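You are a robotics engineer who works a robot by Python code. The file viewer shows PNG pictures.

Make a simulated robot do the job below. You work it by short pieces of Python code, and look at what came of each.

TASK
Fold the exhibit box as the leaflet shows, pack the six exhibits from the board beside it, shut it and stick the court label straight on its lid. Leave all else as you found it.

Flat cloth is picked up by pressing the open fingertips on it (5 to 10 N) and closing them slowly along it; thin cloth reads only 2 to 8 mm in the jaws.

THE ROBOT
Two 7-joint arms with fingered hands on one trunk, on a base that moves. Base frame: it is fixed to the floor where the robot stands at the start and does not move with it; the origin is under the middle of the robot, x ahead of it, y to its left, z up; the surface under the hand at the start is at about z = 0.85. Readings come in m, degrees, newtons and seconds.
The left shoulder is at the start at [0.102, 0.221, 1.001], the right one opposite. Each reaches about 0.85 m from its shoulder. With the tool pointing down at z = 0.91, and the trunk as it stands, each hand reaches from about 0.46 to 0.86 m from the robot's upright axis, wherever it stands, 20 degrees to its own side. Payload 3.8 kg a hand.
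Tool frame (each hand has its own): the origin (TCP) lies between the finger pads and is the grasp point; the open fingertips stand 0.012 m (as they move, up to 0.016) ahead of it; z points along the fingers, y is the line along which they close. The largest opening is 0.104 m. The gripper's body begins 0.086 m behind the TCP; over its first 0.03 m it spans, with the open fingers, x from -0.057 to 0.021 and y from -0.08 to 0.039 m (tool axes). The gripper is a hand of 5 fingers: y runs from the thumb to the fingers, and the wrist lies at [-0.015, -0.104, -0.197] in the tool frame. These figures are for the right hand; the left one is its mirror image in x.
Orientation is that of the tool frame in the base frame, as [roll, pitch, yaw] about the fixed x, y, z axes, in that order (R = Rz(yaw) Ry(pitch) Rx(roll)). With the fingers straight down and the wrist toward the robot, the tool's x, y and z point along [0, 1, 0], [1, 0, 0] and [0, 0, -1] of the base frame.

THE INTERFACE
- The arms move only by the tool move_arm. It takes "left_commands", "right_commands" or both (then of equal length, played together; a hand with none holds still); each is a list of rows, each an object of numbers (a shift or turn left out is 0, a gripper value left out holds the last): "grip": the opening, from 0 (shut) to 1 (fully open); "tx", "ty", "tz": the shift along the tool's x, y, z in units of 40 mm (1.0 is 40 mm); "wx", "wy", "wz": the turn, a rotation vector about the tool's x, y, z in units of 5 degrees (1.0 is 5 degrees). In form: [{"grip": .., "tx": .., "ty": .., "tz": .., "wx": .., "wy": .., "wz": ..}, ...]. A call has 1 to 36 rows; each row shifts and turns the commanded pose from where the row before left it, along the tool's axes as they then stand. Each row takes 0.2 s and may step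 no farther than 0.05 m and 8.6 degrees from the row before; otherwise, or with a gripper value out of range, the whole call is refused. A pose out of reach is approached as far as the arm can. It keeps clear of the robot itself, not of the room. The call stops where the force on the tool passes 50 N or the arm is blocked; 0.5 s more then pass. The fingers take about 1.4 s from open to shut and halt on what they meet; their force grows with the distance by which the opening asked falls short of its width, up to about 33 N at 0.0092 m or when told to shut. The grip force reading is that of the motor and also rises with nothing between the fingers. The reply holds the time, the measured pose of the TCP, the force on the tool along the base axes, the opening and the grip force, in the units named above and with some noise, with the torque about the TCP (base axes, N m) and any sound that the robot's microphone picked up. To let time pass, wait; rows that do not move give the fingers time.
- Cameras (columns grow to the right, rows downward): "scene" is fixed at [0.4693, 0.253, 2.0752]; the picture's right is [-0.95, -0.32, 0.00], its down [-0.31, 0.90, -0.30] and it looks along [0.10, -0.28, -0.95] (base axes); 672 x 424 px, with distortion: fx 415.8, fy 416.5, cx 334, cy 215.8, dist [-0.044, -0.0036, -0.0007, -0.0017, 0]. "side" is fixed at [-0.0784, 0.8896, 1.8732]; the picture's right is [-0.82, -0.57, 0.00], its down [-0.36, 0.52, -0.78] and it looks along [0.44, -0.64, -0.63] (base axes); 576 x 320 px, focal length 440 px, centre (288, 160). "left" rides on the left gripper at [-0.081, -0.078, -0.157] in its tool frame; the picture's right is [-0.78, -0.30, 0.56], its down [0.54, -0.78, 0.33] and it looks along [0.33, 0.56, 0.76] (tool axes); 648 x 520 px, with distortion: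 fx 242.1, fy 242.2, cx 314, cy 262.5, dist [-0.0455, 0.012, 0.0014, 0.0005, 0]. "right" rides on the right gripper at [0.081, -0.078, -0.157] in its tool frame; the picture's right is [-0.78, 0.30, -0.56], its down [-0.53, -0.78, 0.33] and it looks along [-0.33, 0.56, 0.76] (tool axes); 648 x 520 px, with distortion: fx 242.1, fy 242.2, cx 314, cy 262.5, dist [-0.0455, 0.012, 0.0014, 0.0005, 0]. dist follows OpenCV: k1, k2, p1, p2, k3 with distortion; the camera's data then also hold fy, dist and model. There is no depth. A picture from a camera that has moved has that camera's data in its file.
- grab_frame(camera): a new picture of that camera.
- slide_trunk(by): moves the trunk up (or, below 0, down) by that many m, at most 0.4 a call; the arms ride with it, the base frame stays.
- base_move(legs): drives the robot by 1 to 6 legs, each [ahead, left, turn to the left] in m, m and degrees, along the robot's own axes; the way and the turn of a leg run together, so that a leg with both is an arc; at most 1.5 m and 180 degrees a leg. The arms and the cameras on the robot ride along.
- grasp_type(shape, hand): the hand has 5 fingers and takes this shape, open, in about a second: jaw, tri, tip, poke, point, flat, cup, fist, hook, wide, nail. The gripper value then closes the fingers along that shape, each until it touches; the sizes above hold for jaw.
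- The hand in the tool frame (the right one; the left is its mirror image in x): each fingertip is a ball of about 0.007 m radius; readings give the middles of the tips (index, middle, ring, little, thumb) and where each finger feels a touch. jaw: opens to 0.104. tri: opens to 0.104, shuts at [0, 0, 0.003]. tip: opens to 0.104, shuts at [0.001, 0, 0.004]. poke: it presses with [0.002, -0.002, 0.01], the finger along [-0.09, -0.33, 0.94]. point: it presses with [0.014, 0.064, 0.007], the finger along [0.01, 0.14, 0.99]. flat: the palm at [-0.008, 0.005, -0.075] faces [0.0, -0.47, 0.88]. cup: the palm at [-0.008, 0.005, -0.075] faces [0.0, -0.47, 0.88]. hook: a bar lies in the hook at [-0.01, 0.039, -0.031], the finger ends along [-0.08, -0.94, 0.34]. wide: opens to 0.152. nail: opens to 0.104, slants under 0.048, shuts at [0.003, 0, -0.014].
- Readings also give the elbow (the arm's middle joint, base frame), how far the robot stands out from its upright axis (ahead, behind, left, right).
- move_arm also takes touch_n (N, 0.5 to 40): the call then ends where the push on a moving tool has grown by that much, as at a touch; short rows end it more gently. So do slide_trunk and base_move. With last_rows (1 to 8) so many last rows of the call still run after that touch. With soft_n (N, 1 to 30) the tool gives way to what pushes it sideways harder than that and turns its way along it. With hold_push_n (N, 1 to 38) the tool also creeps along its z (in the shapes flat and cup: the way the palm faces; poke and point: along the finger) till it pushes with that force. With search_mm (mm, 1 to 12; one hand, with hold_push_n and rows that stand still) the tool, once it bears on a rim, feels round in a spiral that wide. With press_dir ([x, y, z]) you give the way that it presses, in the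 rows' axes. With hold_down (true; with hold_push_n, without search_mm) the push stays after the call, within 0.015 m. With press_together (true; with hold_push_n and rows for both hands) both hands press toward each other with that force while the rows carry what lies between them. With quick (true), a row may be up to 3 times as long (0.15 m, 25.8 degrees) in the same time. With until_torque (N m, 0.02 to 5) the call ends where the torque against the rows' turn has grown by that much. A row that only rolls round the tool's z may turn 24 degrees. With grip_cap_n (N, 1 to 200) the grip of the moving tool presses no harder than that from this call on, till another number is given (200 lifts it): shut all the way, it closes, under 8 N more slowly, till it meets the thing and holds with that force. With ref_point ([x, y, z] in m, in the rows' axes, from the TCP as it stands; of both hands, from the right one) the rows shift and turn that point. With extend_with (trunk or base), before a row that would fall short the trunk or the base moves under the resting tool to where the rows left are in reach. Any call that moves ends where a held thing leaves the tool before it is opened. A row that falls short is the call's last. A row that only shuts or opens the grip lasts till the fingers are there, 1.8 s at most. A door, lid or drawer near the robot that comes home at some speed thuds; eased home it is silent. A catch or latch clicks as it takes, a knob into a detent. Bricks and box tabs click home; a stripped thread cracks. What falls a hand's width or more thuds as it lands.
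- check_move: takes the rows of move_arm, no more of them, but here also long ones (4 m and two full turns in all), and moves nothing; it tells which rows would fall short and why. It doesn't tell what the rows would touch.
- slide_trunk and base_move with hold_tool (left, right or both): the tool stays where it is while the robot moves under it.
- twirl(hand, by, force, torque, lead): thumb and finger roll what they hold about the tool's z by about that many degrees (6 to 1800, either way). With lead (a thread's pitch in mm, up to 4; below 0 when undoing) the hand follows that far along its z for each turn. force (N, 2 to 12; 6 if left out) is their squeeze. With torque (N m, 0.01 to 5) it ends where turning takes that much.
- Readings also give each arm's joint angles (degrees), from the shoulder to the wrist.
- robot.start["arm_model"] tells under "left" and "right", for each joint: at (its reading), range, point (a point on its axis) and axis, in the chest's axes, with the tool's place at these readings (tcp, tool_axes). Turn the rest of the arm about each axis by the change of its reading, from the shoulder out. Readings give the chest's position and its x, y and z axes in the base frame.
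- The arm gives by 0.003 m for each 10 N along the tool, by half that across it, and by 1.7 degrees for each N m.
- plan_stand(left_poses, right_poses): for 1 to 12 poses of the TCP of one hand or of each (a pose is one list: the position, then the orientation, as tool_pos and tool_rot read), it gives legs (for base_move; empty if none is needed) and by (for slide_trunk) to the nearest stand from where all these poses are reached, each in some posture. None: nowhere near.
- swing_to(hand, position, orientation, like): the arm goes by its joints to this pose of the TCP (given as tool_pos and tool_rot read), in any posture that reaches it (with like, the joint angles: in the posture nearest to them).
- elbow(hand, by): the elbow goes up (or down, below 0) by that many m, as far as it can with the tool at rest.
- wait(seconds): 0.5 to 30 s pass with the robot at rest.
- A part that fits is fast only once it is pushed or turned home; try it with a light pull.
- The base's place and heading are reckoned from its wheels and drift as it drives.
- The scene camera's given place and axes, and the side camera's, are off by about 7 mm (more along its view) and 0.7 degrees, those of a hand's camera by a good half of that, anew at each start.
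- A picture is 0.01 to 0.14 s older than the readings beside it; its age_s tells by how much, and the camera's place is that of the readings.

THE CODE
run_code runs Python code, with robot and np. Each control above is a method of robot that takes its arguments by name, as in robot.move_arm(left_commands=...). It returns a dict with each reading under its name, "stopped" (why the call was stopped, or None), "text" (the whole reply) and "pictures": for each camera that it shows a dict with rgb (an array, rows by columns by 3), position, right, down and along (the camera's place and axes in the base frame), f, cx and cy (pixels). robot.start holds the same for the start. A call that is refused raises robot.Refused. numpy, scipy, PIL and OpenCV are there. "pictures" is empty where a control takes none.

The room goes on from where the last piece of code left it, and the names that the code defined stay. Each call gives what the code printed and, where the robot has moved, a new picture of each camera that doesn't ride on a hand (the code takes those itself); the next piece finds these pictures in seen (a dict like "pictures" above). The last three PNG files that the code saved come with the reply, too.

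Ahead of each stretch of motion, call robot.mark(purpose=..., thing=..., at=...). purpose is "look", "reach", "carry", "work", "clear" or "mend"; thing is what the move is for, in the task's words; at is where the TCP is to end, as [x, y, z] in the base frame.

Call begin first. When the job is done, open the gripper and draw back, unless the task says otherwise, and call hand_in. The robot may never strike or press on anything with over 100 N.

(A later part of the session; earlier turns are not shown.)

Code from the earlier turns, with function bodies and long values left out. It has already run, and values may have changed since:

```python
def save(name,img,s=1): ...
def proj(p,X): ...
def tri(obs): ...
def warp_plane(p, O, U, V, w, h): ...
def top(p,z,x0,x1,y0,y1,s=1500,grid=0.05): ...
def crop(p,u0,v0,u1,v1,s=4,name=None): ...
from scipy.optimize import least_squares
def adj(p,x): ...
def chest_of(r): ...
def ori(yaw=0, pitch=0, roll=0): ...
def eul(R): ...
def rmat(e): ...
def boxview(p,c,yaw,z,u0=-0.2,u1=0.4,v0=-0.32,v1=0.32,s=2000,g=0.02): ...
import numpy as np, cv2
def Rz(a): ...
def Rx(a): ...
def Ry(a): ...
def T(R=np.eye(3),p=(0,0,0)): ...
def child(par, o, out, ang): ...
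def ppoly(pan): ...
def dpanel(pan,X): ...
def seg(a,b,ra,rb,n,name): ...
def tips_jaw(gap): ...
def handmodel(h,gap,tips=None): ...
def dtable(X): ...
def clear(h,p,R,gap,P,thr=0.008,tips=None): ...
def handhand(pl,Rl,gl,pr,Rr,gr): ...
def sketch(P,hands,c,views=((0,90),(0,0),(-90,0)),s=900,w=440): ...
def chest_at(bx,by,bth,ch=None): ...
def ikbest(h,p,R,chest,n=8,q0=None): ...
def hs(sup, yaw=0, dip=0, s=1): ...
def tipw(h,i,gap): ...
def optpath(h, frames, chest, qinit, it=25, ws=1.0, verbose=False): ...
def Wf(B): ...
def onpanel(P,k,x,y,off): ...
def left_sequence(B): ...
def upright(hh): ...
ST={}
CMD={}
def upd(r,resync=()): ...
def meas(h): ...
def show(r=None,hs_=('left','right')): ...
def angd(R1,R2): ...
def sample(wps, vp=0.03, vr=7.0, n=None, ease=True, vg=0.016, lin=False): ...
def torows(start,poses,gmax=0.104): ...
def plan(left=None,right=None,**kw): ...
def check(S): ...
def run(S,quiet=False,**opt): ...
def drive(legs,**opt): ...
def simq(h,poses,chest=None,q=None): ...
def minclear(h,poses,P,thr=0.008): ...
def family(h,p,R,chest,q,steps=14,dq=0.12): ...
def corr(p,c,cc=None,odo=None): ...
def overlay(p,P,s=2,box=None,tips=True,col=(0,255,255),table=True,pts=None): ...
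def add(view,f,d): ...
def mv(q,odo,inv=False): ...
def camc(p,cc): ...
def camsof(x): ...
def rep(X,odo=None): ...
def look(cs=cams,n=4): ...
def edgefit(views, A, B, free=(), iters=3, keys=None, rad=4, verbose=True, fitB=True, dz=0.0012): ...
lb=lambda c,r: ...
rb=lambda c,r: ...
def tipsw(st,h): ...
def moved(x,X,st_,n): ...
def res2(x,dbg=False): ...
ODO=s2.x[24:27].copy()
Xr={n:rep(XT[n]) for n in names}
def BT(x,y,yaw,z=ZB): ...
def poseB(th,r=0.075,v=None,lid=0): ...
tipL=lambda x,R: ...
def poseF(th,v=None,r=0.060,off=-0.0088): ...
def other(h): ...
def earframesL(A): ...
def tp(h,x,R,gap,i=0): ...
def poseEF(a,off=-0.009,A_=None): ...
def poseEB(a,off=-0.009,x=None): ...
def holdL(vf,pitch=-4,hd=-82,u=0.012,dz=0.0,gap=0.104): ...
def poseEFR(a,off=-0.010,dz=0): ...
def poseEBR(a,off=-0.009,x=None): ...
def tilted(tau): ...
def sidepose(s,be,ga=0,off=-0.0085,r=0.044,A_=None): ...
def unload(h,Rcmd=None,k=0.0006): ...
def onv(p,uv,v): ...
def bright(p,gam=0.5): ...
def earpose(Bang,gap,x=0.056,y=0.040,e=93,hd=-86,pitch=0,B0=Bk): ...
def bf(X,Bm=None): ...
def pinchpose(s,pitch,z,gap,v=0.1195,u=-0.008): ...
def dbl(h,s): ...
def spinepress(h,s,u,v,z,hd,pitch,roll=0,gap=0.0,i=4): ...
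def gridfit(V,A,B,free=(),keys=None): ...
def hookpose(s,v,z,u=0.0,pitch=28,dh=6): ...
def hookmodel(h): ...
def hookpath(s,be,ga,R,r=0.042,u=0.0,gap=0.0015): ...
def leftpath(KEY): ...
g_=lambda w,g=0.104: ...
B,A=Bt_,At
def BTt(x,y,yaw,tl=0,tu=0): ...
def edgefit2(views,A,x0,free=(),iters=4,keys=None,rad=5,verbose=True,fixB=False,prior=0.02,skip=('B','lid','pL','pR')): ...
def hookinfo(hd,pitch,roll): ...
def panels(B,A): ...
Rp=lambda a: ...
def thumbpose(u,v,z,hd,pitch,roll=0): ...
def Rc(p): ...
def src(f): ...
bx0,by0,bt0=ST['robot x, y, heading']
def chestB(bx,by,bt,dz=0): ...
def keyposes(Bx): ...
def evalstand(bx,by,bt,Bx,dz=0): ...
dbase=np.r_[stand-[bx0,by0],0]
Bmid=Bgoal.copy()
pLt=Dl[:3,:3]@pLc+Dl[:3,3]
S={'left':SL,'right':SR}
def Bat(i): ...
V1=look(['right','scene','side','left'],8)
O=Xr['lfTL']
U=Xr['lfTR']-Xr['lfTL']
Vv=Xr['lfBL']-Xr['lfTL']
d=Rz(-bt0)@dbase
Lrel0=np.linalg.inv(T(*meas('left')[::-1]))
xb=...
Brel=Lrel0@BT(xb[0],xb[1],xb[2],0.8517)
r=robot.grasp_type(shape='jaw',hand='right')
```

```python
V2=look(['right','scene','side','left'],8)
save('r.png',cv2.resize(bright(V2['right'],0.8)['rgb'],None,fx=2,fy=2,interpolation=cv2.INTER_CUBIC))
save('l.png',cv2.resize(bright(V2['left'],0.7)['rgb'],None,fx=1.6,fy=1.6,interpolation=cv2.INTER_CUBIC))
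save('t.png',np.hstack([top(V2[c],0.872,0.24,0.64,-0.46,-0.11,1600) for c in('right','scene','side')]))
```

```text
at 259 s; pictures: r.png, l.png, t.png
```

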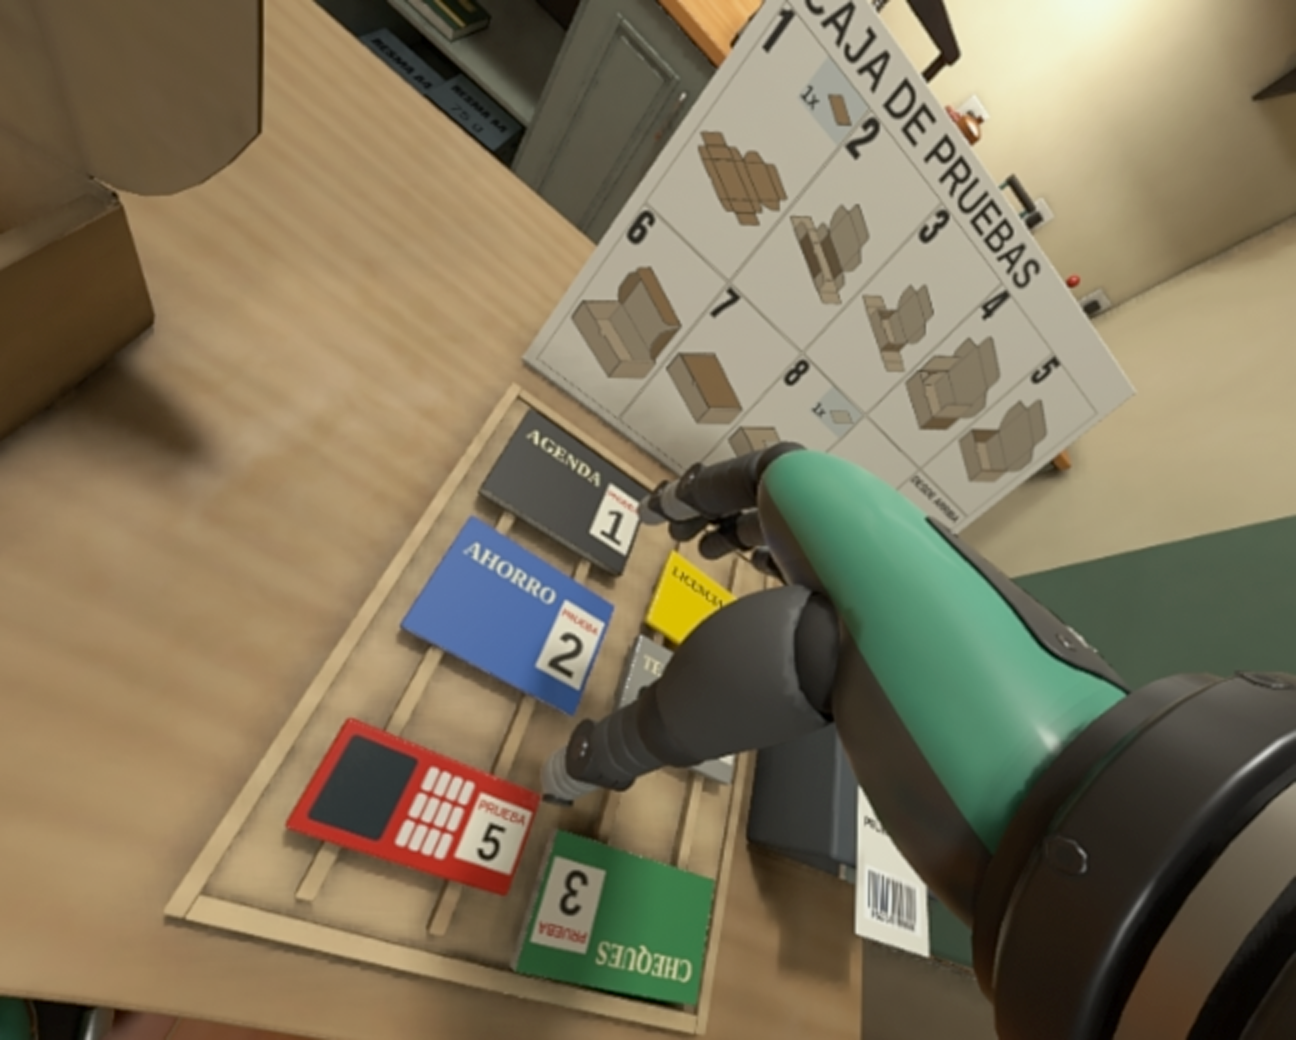

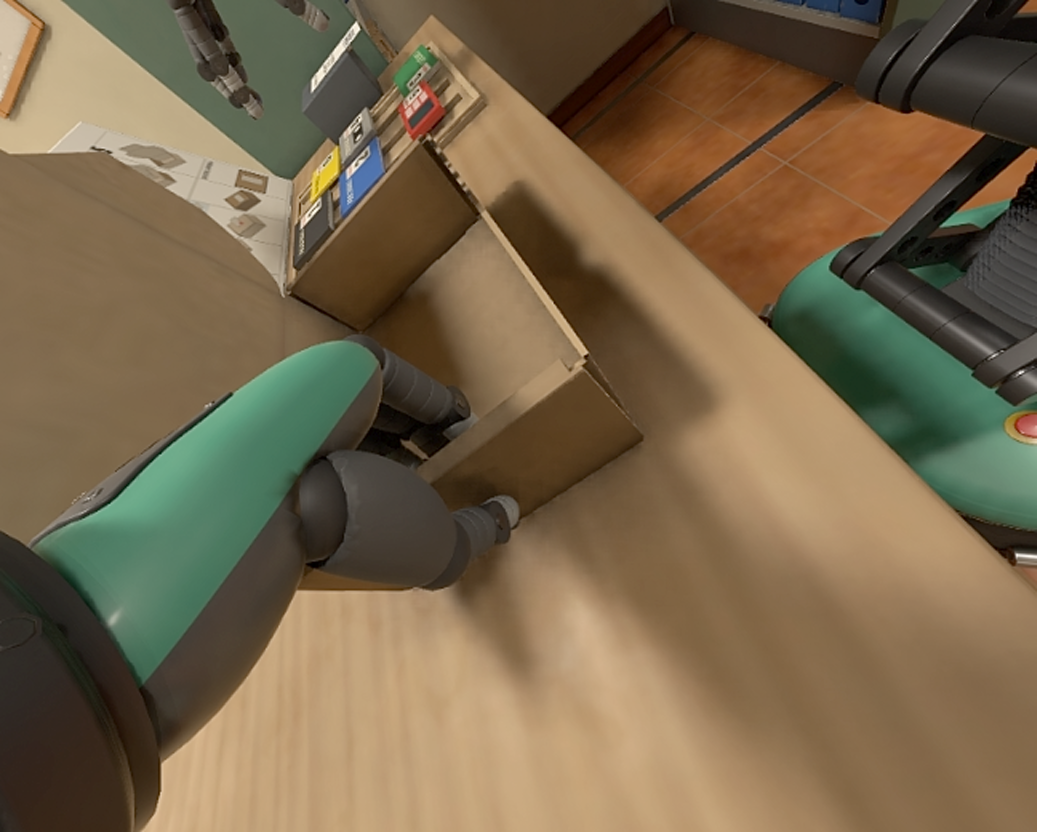

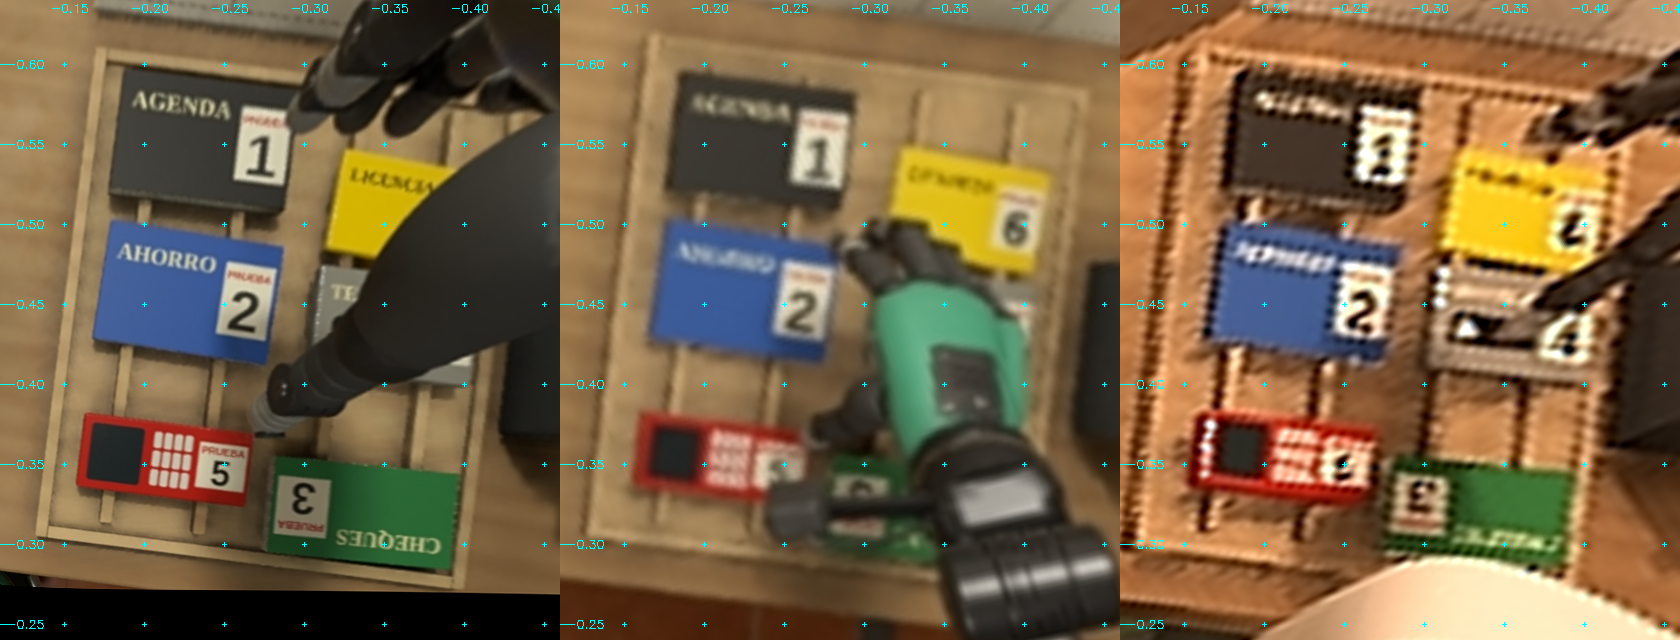

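```python
save('a.png',crop(bright(V2['right'],0.7),130,190,390,510,4))
save('b.png',crop(bright(V2['left'],0.7),170,0,320,190,7))
save('c.png',crop(bright(V1['right'],0.7),230,280,450,520,5))
```

```text
at 259 s; pictures: a.png, b.png, c.png
```

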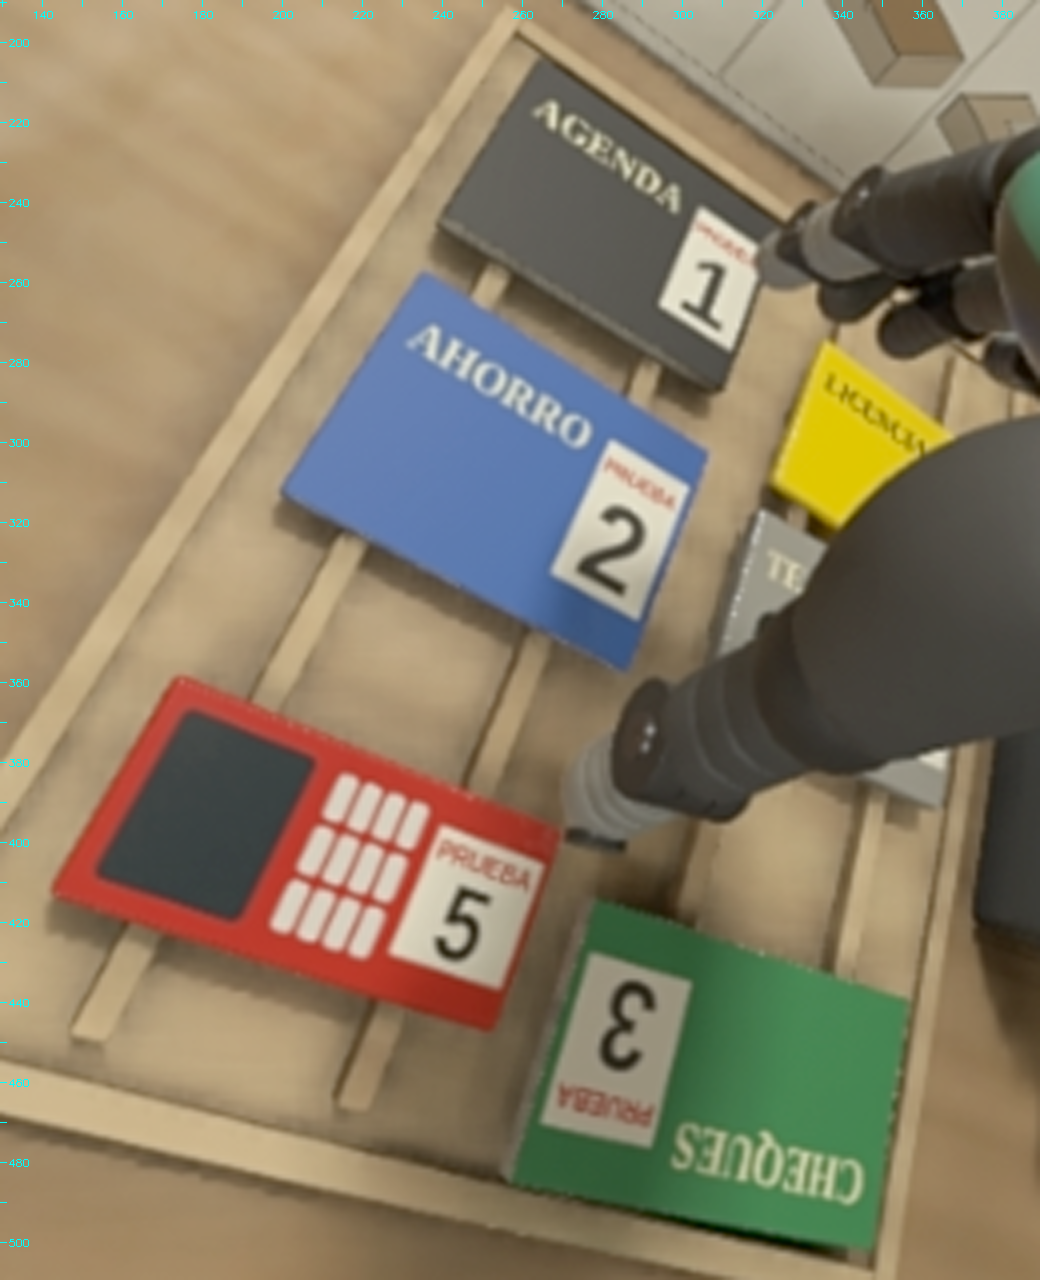

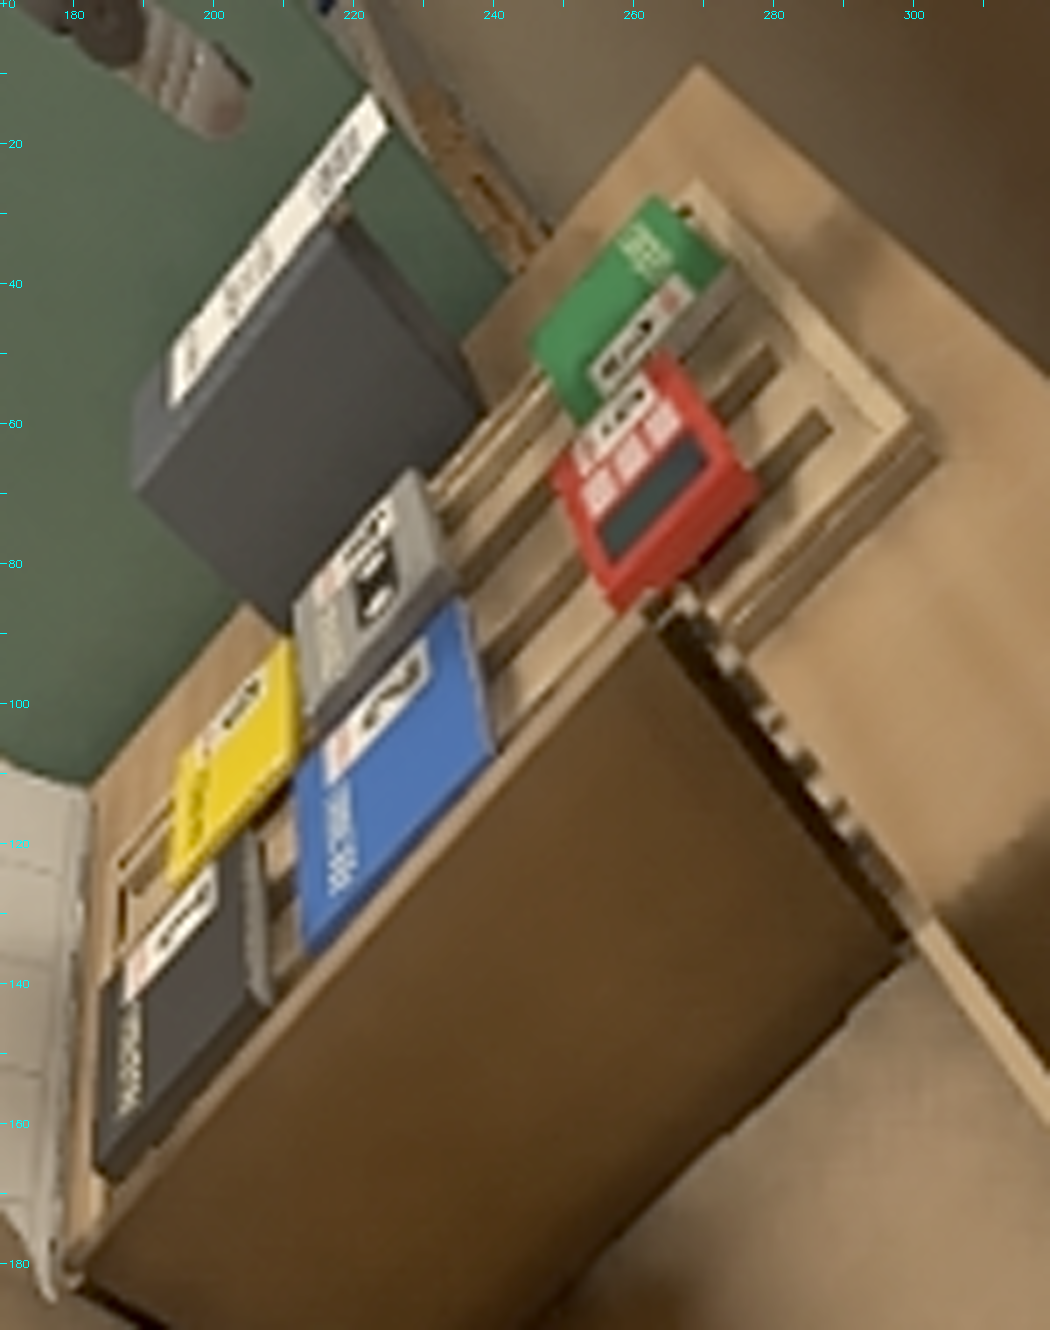

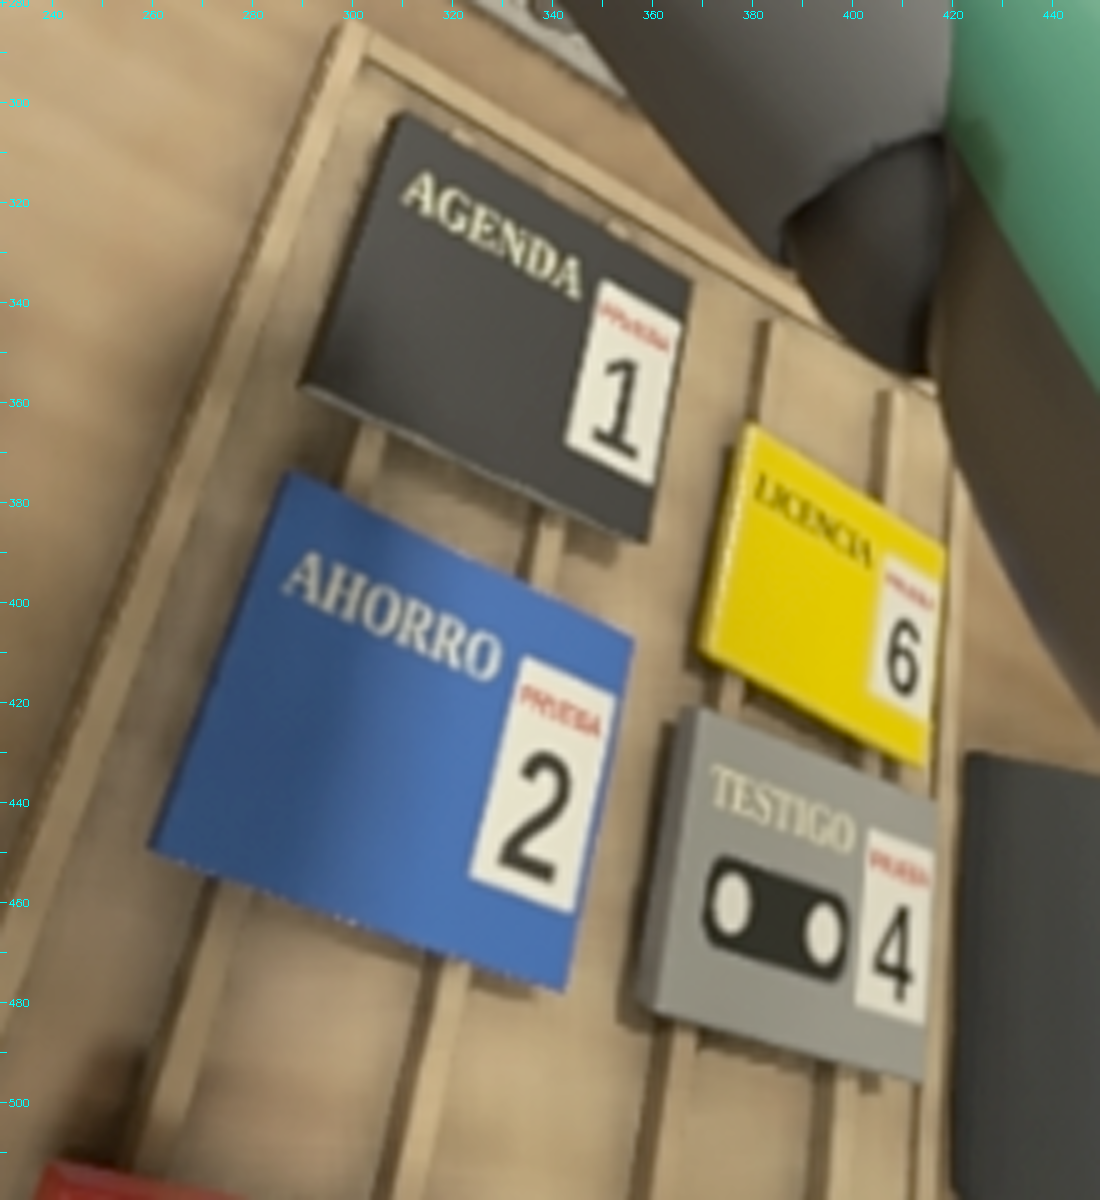

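```python
def px(u0,v0,s): return lambda X,Y:(u0+X/s-0.5+0.0,v0+Y/s-0.5)
OB={}
f=px(130,190,4); OB['R2']=(V2['right'],{'agBL':f(541,55),'agFL':f(443,218),'agFR':f(722,377),'agFLb':f(440,229),'agFRb':f(720,391),'ahBL':f(422,271),'ahBR':f(707,453),'ahFR':f(626,668),'ahFL':f(283,490),'phBL':f(181,676),'phBR':f(560,829),'phFR':f(494,1029),'phFL':f(54,889),'chBL':f(593,900),'chBR':f(907,1000),'chFR':f(873,1249),'chFL':f(515,1183),'chBLb':f(581,903),'chFLb':f(502,1177),'liBL':f(829,342),'liFL':f(776,480),'teBL':f(764,510),'teFR':f(939,806),'laFL':(856/2-.5,936/2-.5),'laFR':(928/2-.5,955/2-.5)})
f=px(230,280,5); OB['R1']=(V1['right'],{'agBL':f(403,112),'agBR':f(692,281),'agFR':f(649,541),'agFL':f(302,381),'ahBL':f(289,471),'ahBR':f(634,639),'ahFR':f(566,993),'ahFL':f(152,848),'liBL':f(753,422),'liBR':f(945,549),'liFR':f(926,766),'liFL':f(706,651),'liBLb':f(744,427),'liFLb':f(699,652),'teBL':f(696,706),'teBR':f(936,803),'teFR':f(920,1082),'teFL':f(656,1014),'teBLb':f(680,710),'teFLb':f(637,999)})
f=px(170,0,7); OB['L2']=(V2['left'],{'agBL':f(95,1160),'agFL':f(248,988),'agBR':f(104,985),'agFLb':f(272,1002),'agBLb':f(115,1180),'ahBL':f(304,940),'ahFL':f(487,742),'ahFR':f(455,600),'ahBR':f(296,765),'phBL':f(605,595),'phFL':f(742,463),'phFR':f(660,353),'phBR':f(553,470),'phFLb':f(762,490),'phBLb':f(622,616),'chFL':f(725,260),'chFR':f(655,196),'chBR':f(531,338),'chFLb':f(742,278),'teFL':f(443,565),'teFR':f(412,468),'teBR':f(293,608),'teBL':f(306,710),'teFLb':f(461,587),'liBL':f(168,875),'liFL':f(295,745),'liFR':f(287,637),'liBR':f(178,762),'laFL':f(390,127),'laFR':f(372,93),'laBL':f(174,407),'laBR':f(170,348)})
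f=px(300,70,6); OB['S']=(V2['scene'],{'agBL':f(274,706),'agBR':f(364,530),'agFR':f(484,583),'agFL':f(402,764),'ahBL':f(440,773),'ahBR':f(532,595),'ahFR':f(657,655),'ahFL':f(572,836),'phBL':f(659,871),'phBR':f(738,695),'phFR':f(818,727),'phFL':f(745,908),'chBL':f(769,682),'chBR':f(841,495),'chFR':f(948,533),'chFL':f(880,720),'liBL':f(437,497),'liBR':f(520,361),'liFR':f(621,408),'liFL':f(545,553),'teBL':f(566,561),'teBR':f(637,412),'teFR':f(745,454),'teFL':f(677,606),'laBL':f(708,269),'laBR':f(760,152),'laFR':f(964,230),'laFL':f(912,350)})
nm=['ag','ah','li','te','ch','ph','la']
x0=np.array([[0.552,-0.235,-7,.074,.107,.875],[0.458,-0.226,-8,.073,.108,.87],[0.509,-0.365,-10,.062,.091,.872],[0.436,-0.353,-7,.061,.095,.875],[0.32,-0.335,-5,.06,.114,.872],[0.352,-0.212,-7,.044,.105,.877],[0.385,-0.5,-6,.114,.075,.924]])
def corner(it,k,zb=None):
    x,y,yaw,w,l,zt=it; return np.array([x,y,zb if zb is not None else zt])+Rz(yaw)@np.array([w/2*(1 if k[0]=='B' else -1),l/2*(1 if k[1]=='L' else -1),0])
def shiftcam(p,o):
    q=dict(p); Rr=Rz(np.degrees(o[2])); pv=np.array([0.55,0.25,0]); q['position']=Rr@(p['position']-pv)+pv+[o[0],o[1],0]
    for k in('right','down','along'): q[k]=Rr@p[k]
    return q
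def resid(y):
    its=y[:42].reshape(7,6); zb=y[42]; cams_={'R2':adj(OB['R2'][0],y[49:55]),'R1':shiftcam(OB['R1'][0],y[43:46]),'S':shiftcam(OB['S'][0],y[46:49]),'L2':adj(OB['L2'][0],y[55:61])}
    out=[]
    for c,(p,ob) in OB.items():
        X=np.array([corner(its[nm.index(k[:2])],k[2:4],zb if k.endswith('b') else None) for k in ob])
        out.append((proj(cams_[c],X)-np.array(list(ob.values()))).ravel())
    out+=[y[43:49]/0.02,y[49:55]/np.r_[[0.0015]*3,[0.004]*3]*0.5,y[55:61]/np.r_[[0.0015]*3,[0.004]*3]*0.5]
    return np.concatenate(out)
sol=least_squares(resid,np.r_[x0.ravel(),0.864,np.zeros(18)],loss='soft_l1',f_scale=0.5,x_scale='jac')
IT={k:sol.x[:42].reshape(7,6)[i] for i,k in enumerate(nm)}; ZS=sol.x[42]
for k in nm: print(k,np.round(IT[k],4),'thick',round(IT[k][5]-ZS,4))
print('zb',ZS,np.round(sol.x[43:],4),np.abs(sol.fun).mean())
```

```text
ag [ 0.5509 -0.2388 -6.5613  0.0728  0.109   0.8746] thick 0.0067
ah [ 0.4567 -0.2294 -8.7226  0.0735  0.1093  0.8727] thick 0.0047
li [  0.5082  -0.3694 -10.284    0.0624   0.0931   0.871 ] thick 0.0031
te [ 0.4356 -0.3574 -6.5615  0.0627  0.0977  0.8746] thick 0.0067
ch [ 0.3186 -0.3377 -4.9415  0.0588  0.1145  0.8734] thick 0.0055
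ph [ 0.3526 -0.2142 -7.0711  0.0445  0.1041  0.8753] thick 0.0074
la [ 0.3858 -0.5053 -5.5039  0.1152  0.0765  0.9262] thick 0.0583
zb 0.8679059668498217 [-0.0048 -0.0045  0.006  -0.0016 -0.0034  0.0022 -0.0004 -0.0013  0.0003
 -0.0014  0.0012  0.0002  0.0005  0.0018  0.0006 -0.0021  0.0026 -0.    ] 0.3416887865488237
at 259 s; pictures: none, as the robot has not moved
```

```python
R2c=adj(V2['right'],sol.x[49:55]); L2c=adj(V2['left'],sol.x[55:61])
fr=px(130,190,4); fl=px(170,0,7)
for n_,a,b in [('rimFL',(166/2-.5,912/2-.5),fl(921,425)),('rimFR',(704/2-.5,1033/2-.5),fl(697,180)),('slat1',fr(73,1035),fl(817,410)),('slat2',fr(337,1103),fl(766,343))]:
    X,e=tri([(R2c,a),(L2c,b)]); print(n_,np.round(X,4),e)
    if n_ in('rimFL','slat1','slat2'):
        bb={'rimFL':fl(941,458),'slat1':fl(832,428),'slat2':fl(779,367)}[n_]
        zz=np.linspace(0.84,0.87,301); print(' bottom z',zz[np.argmin([np.linalg.norm(proj(L2c,[X[0],X[1],z])-bb) for z in zz])])
# update the map of the fixed cameras
o=sol.x[46:49]; ODO_old=ODO.copy(); ODO=ODO+o
V2=look(['right','scene','side','left'],8)
Bg=T(*meas('left')[::-1])@Brel; print(Bg[:3,3],np.degrees(np.arctan2(Bg[1,0],Bg[0,0])))
xb,A2=edgefit2([V2['scene'],V2['side'],V2['right'],V2['left']],A,[Bg[0,3],Bg[1,3],-2.7,0.0],free=('B','F','lid','flL','flR','tuck'),rad=5,iters=5)
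P=panels(BTt(*xb),A2)
save('a.png',np.hstack([overlay(V2['scene'],P,5,(280,210,420,370)),overlay(V2['side'],P,5,(200,115,340,275))]))
save('b.png',np.hstack([overlay(bright(V2['left'],0.7),P,2.5,(100,30,440,400)),overlay(bright(V2['right'],0.7),P,2.5,(0,0,200,370))]))
```

```text
rimFL [ 0.3014 -0.1343  0.8585] [array([-0.2,  0.3]), array([-0.1,  0.1])]
 bottom z 0.8503
rimFR [ 0.2683 -0.4104  0.8625] [array([ 0. , -0.3]), array([ 0. , -0.1])]
slat1 [ 0.312  -0.1757  0.8643] [array([ 0.4, -0.9]), array([ 0.2, -0.3])]
 bottom z 0.8589
slat2 [ 0.305  -0.2343  0.8659] [array([ 0.1, -0.3]), array([ 0.1, -0.1])]
 bottom z 0.8594999999999999
[0.46459259 0.14013152 0.8527    ] -2.6771228369945437
fit [0.464, 0.1336, -3.6873, -0.2864] {'B': 88.2, 'F': 87.1, 'lid': -2.4, 'flL': 0.1, 'flR': -1.5, 'tuck': -1.4} n 451 med 0.53
at 259 s; pictures: a.png, b.png
```

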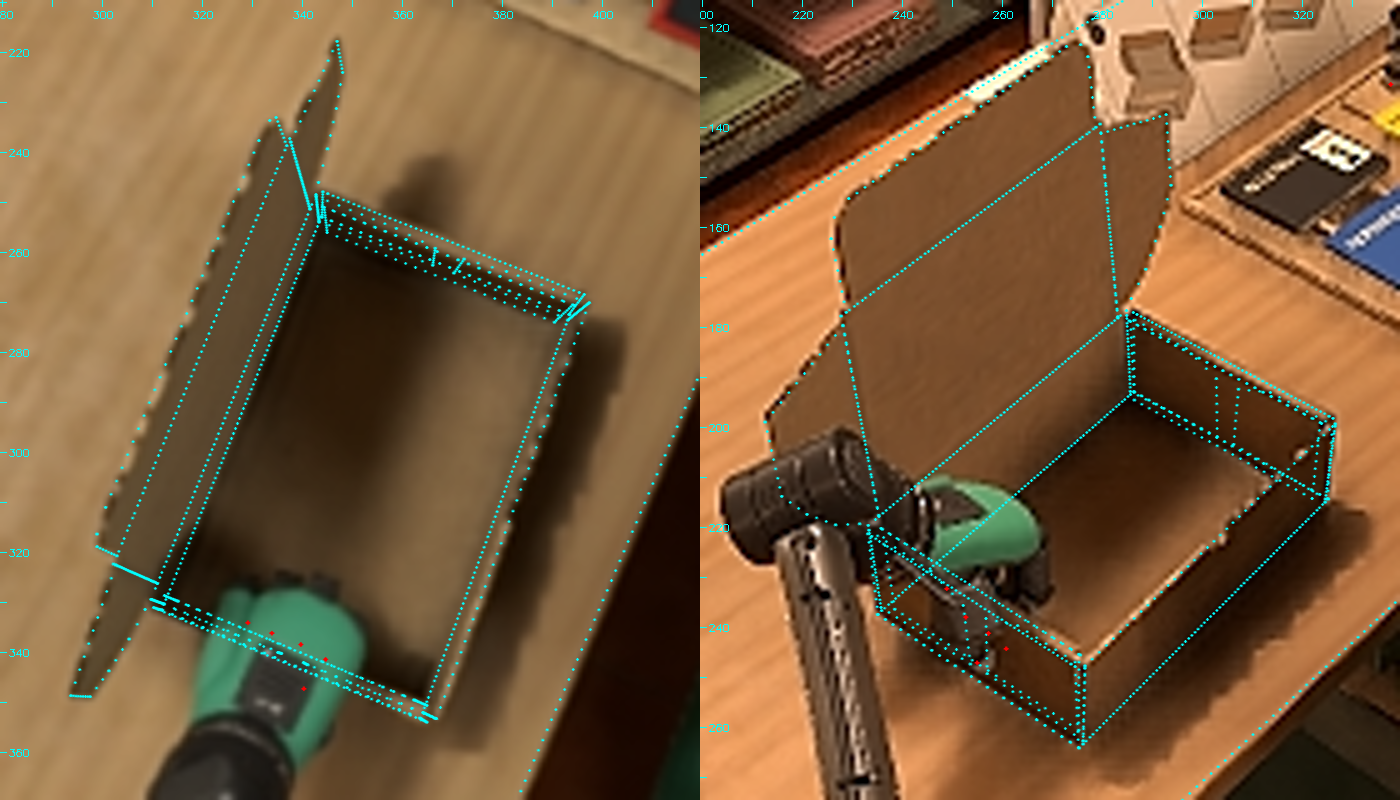

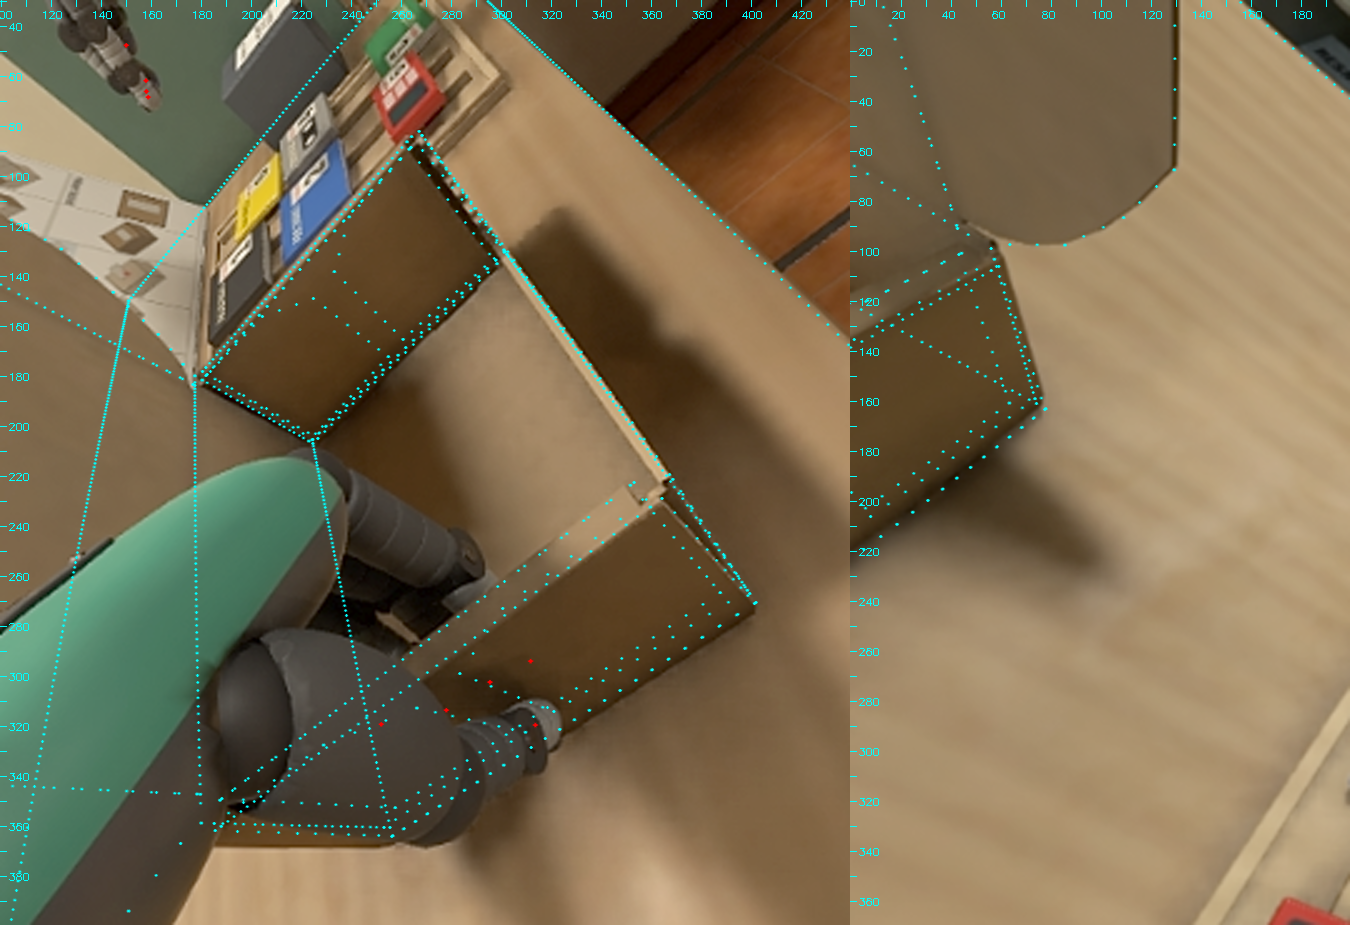

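```python
B=BT(xb[0],xb[1],xb[2],0.8517); W=Wf(B); Rb=B[:3,:3]; A=dict(A2); P=panels(B,A)
ZS=0.865
def tipdz(gap): t=tips_jaw(gap); return (t[0,2]+t[1,2])/4+t[4,2]/2
def pickpose(k,dz=0,gap=None,dx=0.0,ztip=None):
    x,y,yaw,w,l,zt=IT[k]; R=ori(yaw); zc=(zt+ZS)/2+0.0005 if ztip is None else ztip
    return (np.array([x,y,zc+tipdz(w)+dz])+Rz(yaw)@np.array([dx,0.004,0]),R,w+0.0075 if gap is None else gap)
pL,RL=meas('left')
LW=(W(0.055,0.255,0.165),Rb@hs(0,10,30,1),0.0)
wL=[(pL+[0,0,0.002],RL,0.03),(pL+[0,0,0.06],RL,0.03),(W(0.0,0.19,0.135),Rb@ori(-62,12,-12),0.022),LW]
wR=[pickpose('ah',0.06),pickpose('ah',0.022)]
SL=sample([tuple(CMD['left'])]+wL,vp=0.025,vr=7.5,vg=0.012); n=len(SL)
SR=sample([tuple(CMD['right'])]+wR,n=n)
S={'left':SL,'right':SR}; check(S)
print(minclear('left',SL,P,0.012))
for o in simq('left',SL)[::3]: print(o)
print(simq('right',SR)[-1])
```

```text
check 22 rows: every row is in reach
left fingertips at the last pose, as now bent (base frame): [[0.548, 0.38, 1.02], [0.548, 0.389, 1.005], [0.545, 0.4, 0.992], [0.543, 0.419, 0.986], [0.528, 0.382, 1.016]]
right fingertips at the last pose, as now bent (base frame): [[0.514, -0.227, 0.894], [0.513, -0.244, 0.893], [0.509, -0.26, 0.897], [0.504, -0.275, 0.915], [0.4, -0.214, 0.895]]
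[(-8.0, 0, 'iL', 'index_tip'), (-7.1, 0, 'iL', 'middle_tip'), (-5.3, 0, 'iL', 'index'), (-5.2, 0, 'iL', 'ring_tip'), (-3.8, 0, 'iL', 'middle'), (-3.5, 0, 'eFL', 'index_tip'), (-2.6, 0, 'iL', 'little_tip'), (-2.0, 0, 'iL', 'ring'), (-0.8, 0, 'eFL', 'index'), (-0.7, 0, 'eBL', 'ring_tip'), (-0.7, 0, 'iL', 'little'), (-0.0, 0, 'sL', 'index_tip'), (0.5, 0, 'eFL', 'middle_tip'), (0.9, 0, 'sL', 'middle_tip'), (1.9, 0, 'eBL', 'little_tip'), (2.2, 0, 'eBL', 'middle_tip'), (2.3, 0, 'sL', 'thumb'), (2.5, 0, 'eBL', 'ring'), (2.7, 0, 'sL', 'index'), (2.8, 0, 'eFL', 'middle'), (2.8, 0, 'sL', 'ring_tip'), (2.9, 0, 'sL', 'thumb_tip'), (3.8, 0, 'eBL', 'little'), (4.2, 0, 'sL', 'middle'), (4.5, 0, 'eBL', 'middle'), (4.6, 4, 'pL', 'index_tip'), (4.8, 0, 'pL', 'little'), (5.4, 0, 'sL', 'little_tip'), (5.5, 4, 'pL', 'middle_tip'), (5.8, 0, 'eFL', 'thumb'), (6.0, 0, 'sL', 'ring'), (6.4, 0, 'eFL', 'thumb_tip'), (6.7, 0, 'pL', 'thumb'), (7.3, 0, 'pL', 'index'), (7.3, 0, 'sL', 'little'), (8.1, 4, 'pL', 'ring_tip'), (9.6, 4, 'pL', 'middle'), (10.3, 0, 'iL', 'thumb'), (10.9, 0, 'iL', 'thumb_tip'), (11.1, 0, 'pL', 'ring')]
(array([ 67,  38, -44,  87,  91, -88, -52]), np.float64(0.0), np.float64(0.0), array([0.23, 0.54, 0.99]))
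(array([ 68,  37, -43,  87,  91, -89, -51]), np.float64(0.1), np.float64(0.0), array([0.23, 0.54, 0.99]))
(array([ 71,  40, -38,  88,  95, -90, -41]), np.float64(0.0), np.float64(0.0), array([0.23, 0.55, 1.01]))
(array([ 65,  49, -30,  91, 100, -83, -28]), np.float64(0.0), np.float64(0.0), array([0.2 , 0.59, 1.01]))
(array([ 58,  54, -24,  91, 103, -75, -14]), np.float64(0.0), np.float64(0.0), array([0.18, 0.61, 1.  ]))
(array([ 51,  59, -20,  94, 105, -64,   3]), np.float64(0.0), np.float64(0.0), array([0.15, 0.63, 1.  ]))
(array([ 44,  64, -17,  98, 103, -52,  25]), np.float64(0.0), np.float64(0.0), array([0.13, 0.65, 1.01]))
(array([ 41,  68, -19, 102,  97, -43,  46]), np.float64(0.0), np.float64(0.0), array([0.11, 0.66, 1.02]))
(array([ 70,  68, -55,  99,  62, -66,  31]), np.float64(0.0), np.float64(0.0), array([ 0.04, -0.31,  1.05]))
at 259 s; pictures: scene, side
```

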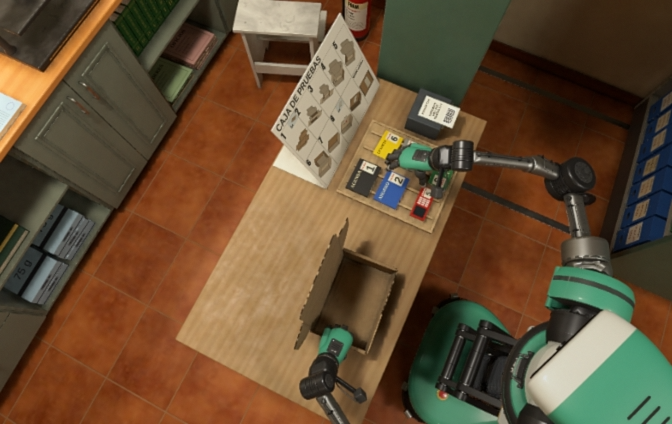

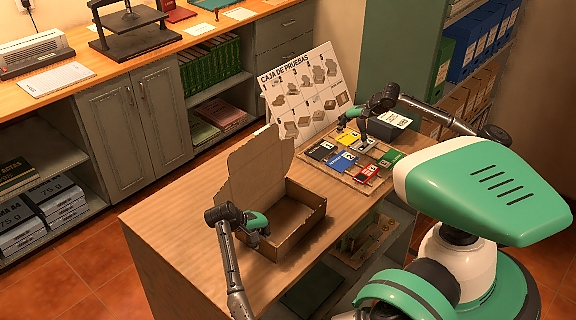

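```python
SL=[(CMD['left'][0],CMD['left'][1],0.03)]+sample([(CMD['left'][0],CMD['left'][1],0.03),(pL+[0,0,0.002],RL,0.033),(pL+[0,0,0.06],RL,0.033)]+wL[2:],vp=0.025,vr=7.5,vg=0.012); n=len(SL)
SR=sample([tuple(CMD['right'])]+wR,n=n)
robot.mark(purpose='reach',thing='exhibit 2 (AHORRO)',at=[float(x) for x in pickpose('ah')[0]])
r=run({'left':SL,'right':SR},grip_cap_n=12)
V3=look(['right','left','scene','side'],4)
def itempts(k,n=12):
    c=[corner(IT[k],q) for q in('BL','BR','FR','FL')]
    return np.concatenate([a+(b-a)*np.linspace(0,1,n)[:,None] for a,b in zip(c,c[1:]+c[:1])])
save('a.png',overlay(bright(V3['right'],0.7),{},3,(120,120,480,500),table=False,pts=np.concatenate([itempts('ah'),itempts('ag')])))
save('b.png',overlay(bright(V3['left'],0.7),{},2,table=False))
print(ST['right_fingertips'])
```

```text
t 264.3 stopped: None
  left [0.5353, 0.3858, 1.0157] [179.9, 60.3, 96.0] err [-0.   1.3 -1. ] 0.4 F [0.0, 0.0, -0.1] T [0.01, 0.0, 0.03] gap 0.0 11.6 q [ 41  68 -18 102  97 -43  46] el [0.1124, 0.6624, 1.0157]
  right [0.4556, -0.2248, 0.8976] [179.8, 0.3, 81.1] err [-1.7  0.7  0.9] 0.4 F [-0.3, 0.2, -0.1] T [0.02, -0.02, -0.04] gap 0.0793 0.1 q [ 69  68 -53 100  61 -66  32] el [0.0358, -0.3066, 1.0502]
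   left joints allow a turn about the tool's z of : [120.0, -130.0]
   right joints allow a turn about the tool's z of : [150.0, -110.0]
[[0.0054, 0.0461, 0.0037], [-0.0111, 0.0474, 0.0031], [-0.0275, 0.0485, 0.0002], [-0.0421, 0.0454, -0.0142], [-0.0001, -0.049, 0.0028]]
at 264 s; pictures: scene, side, a.png, b.png
```

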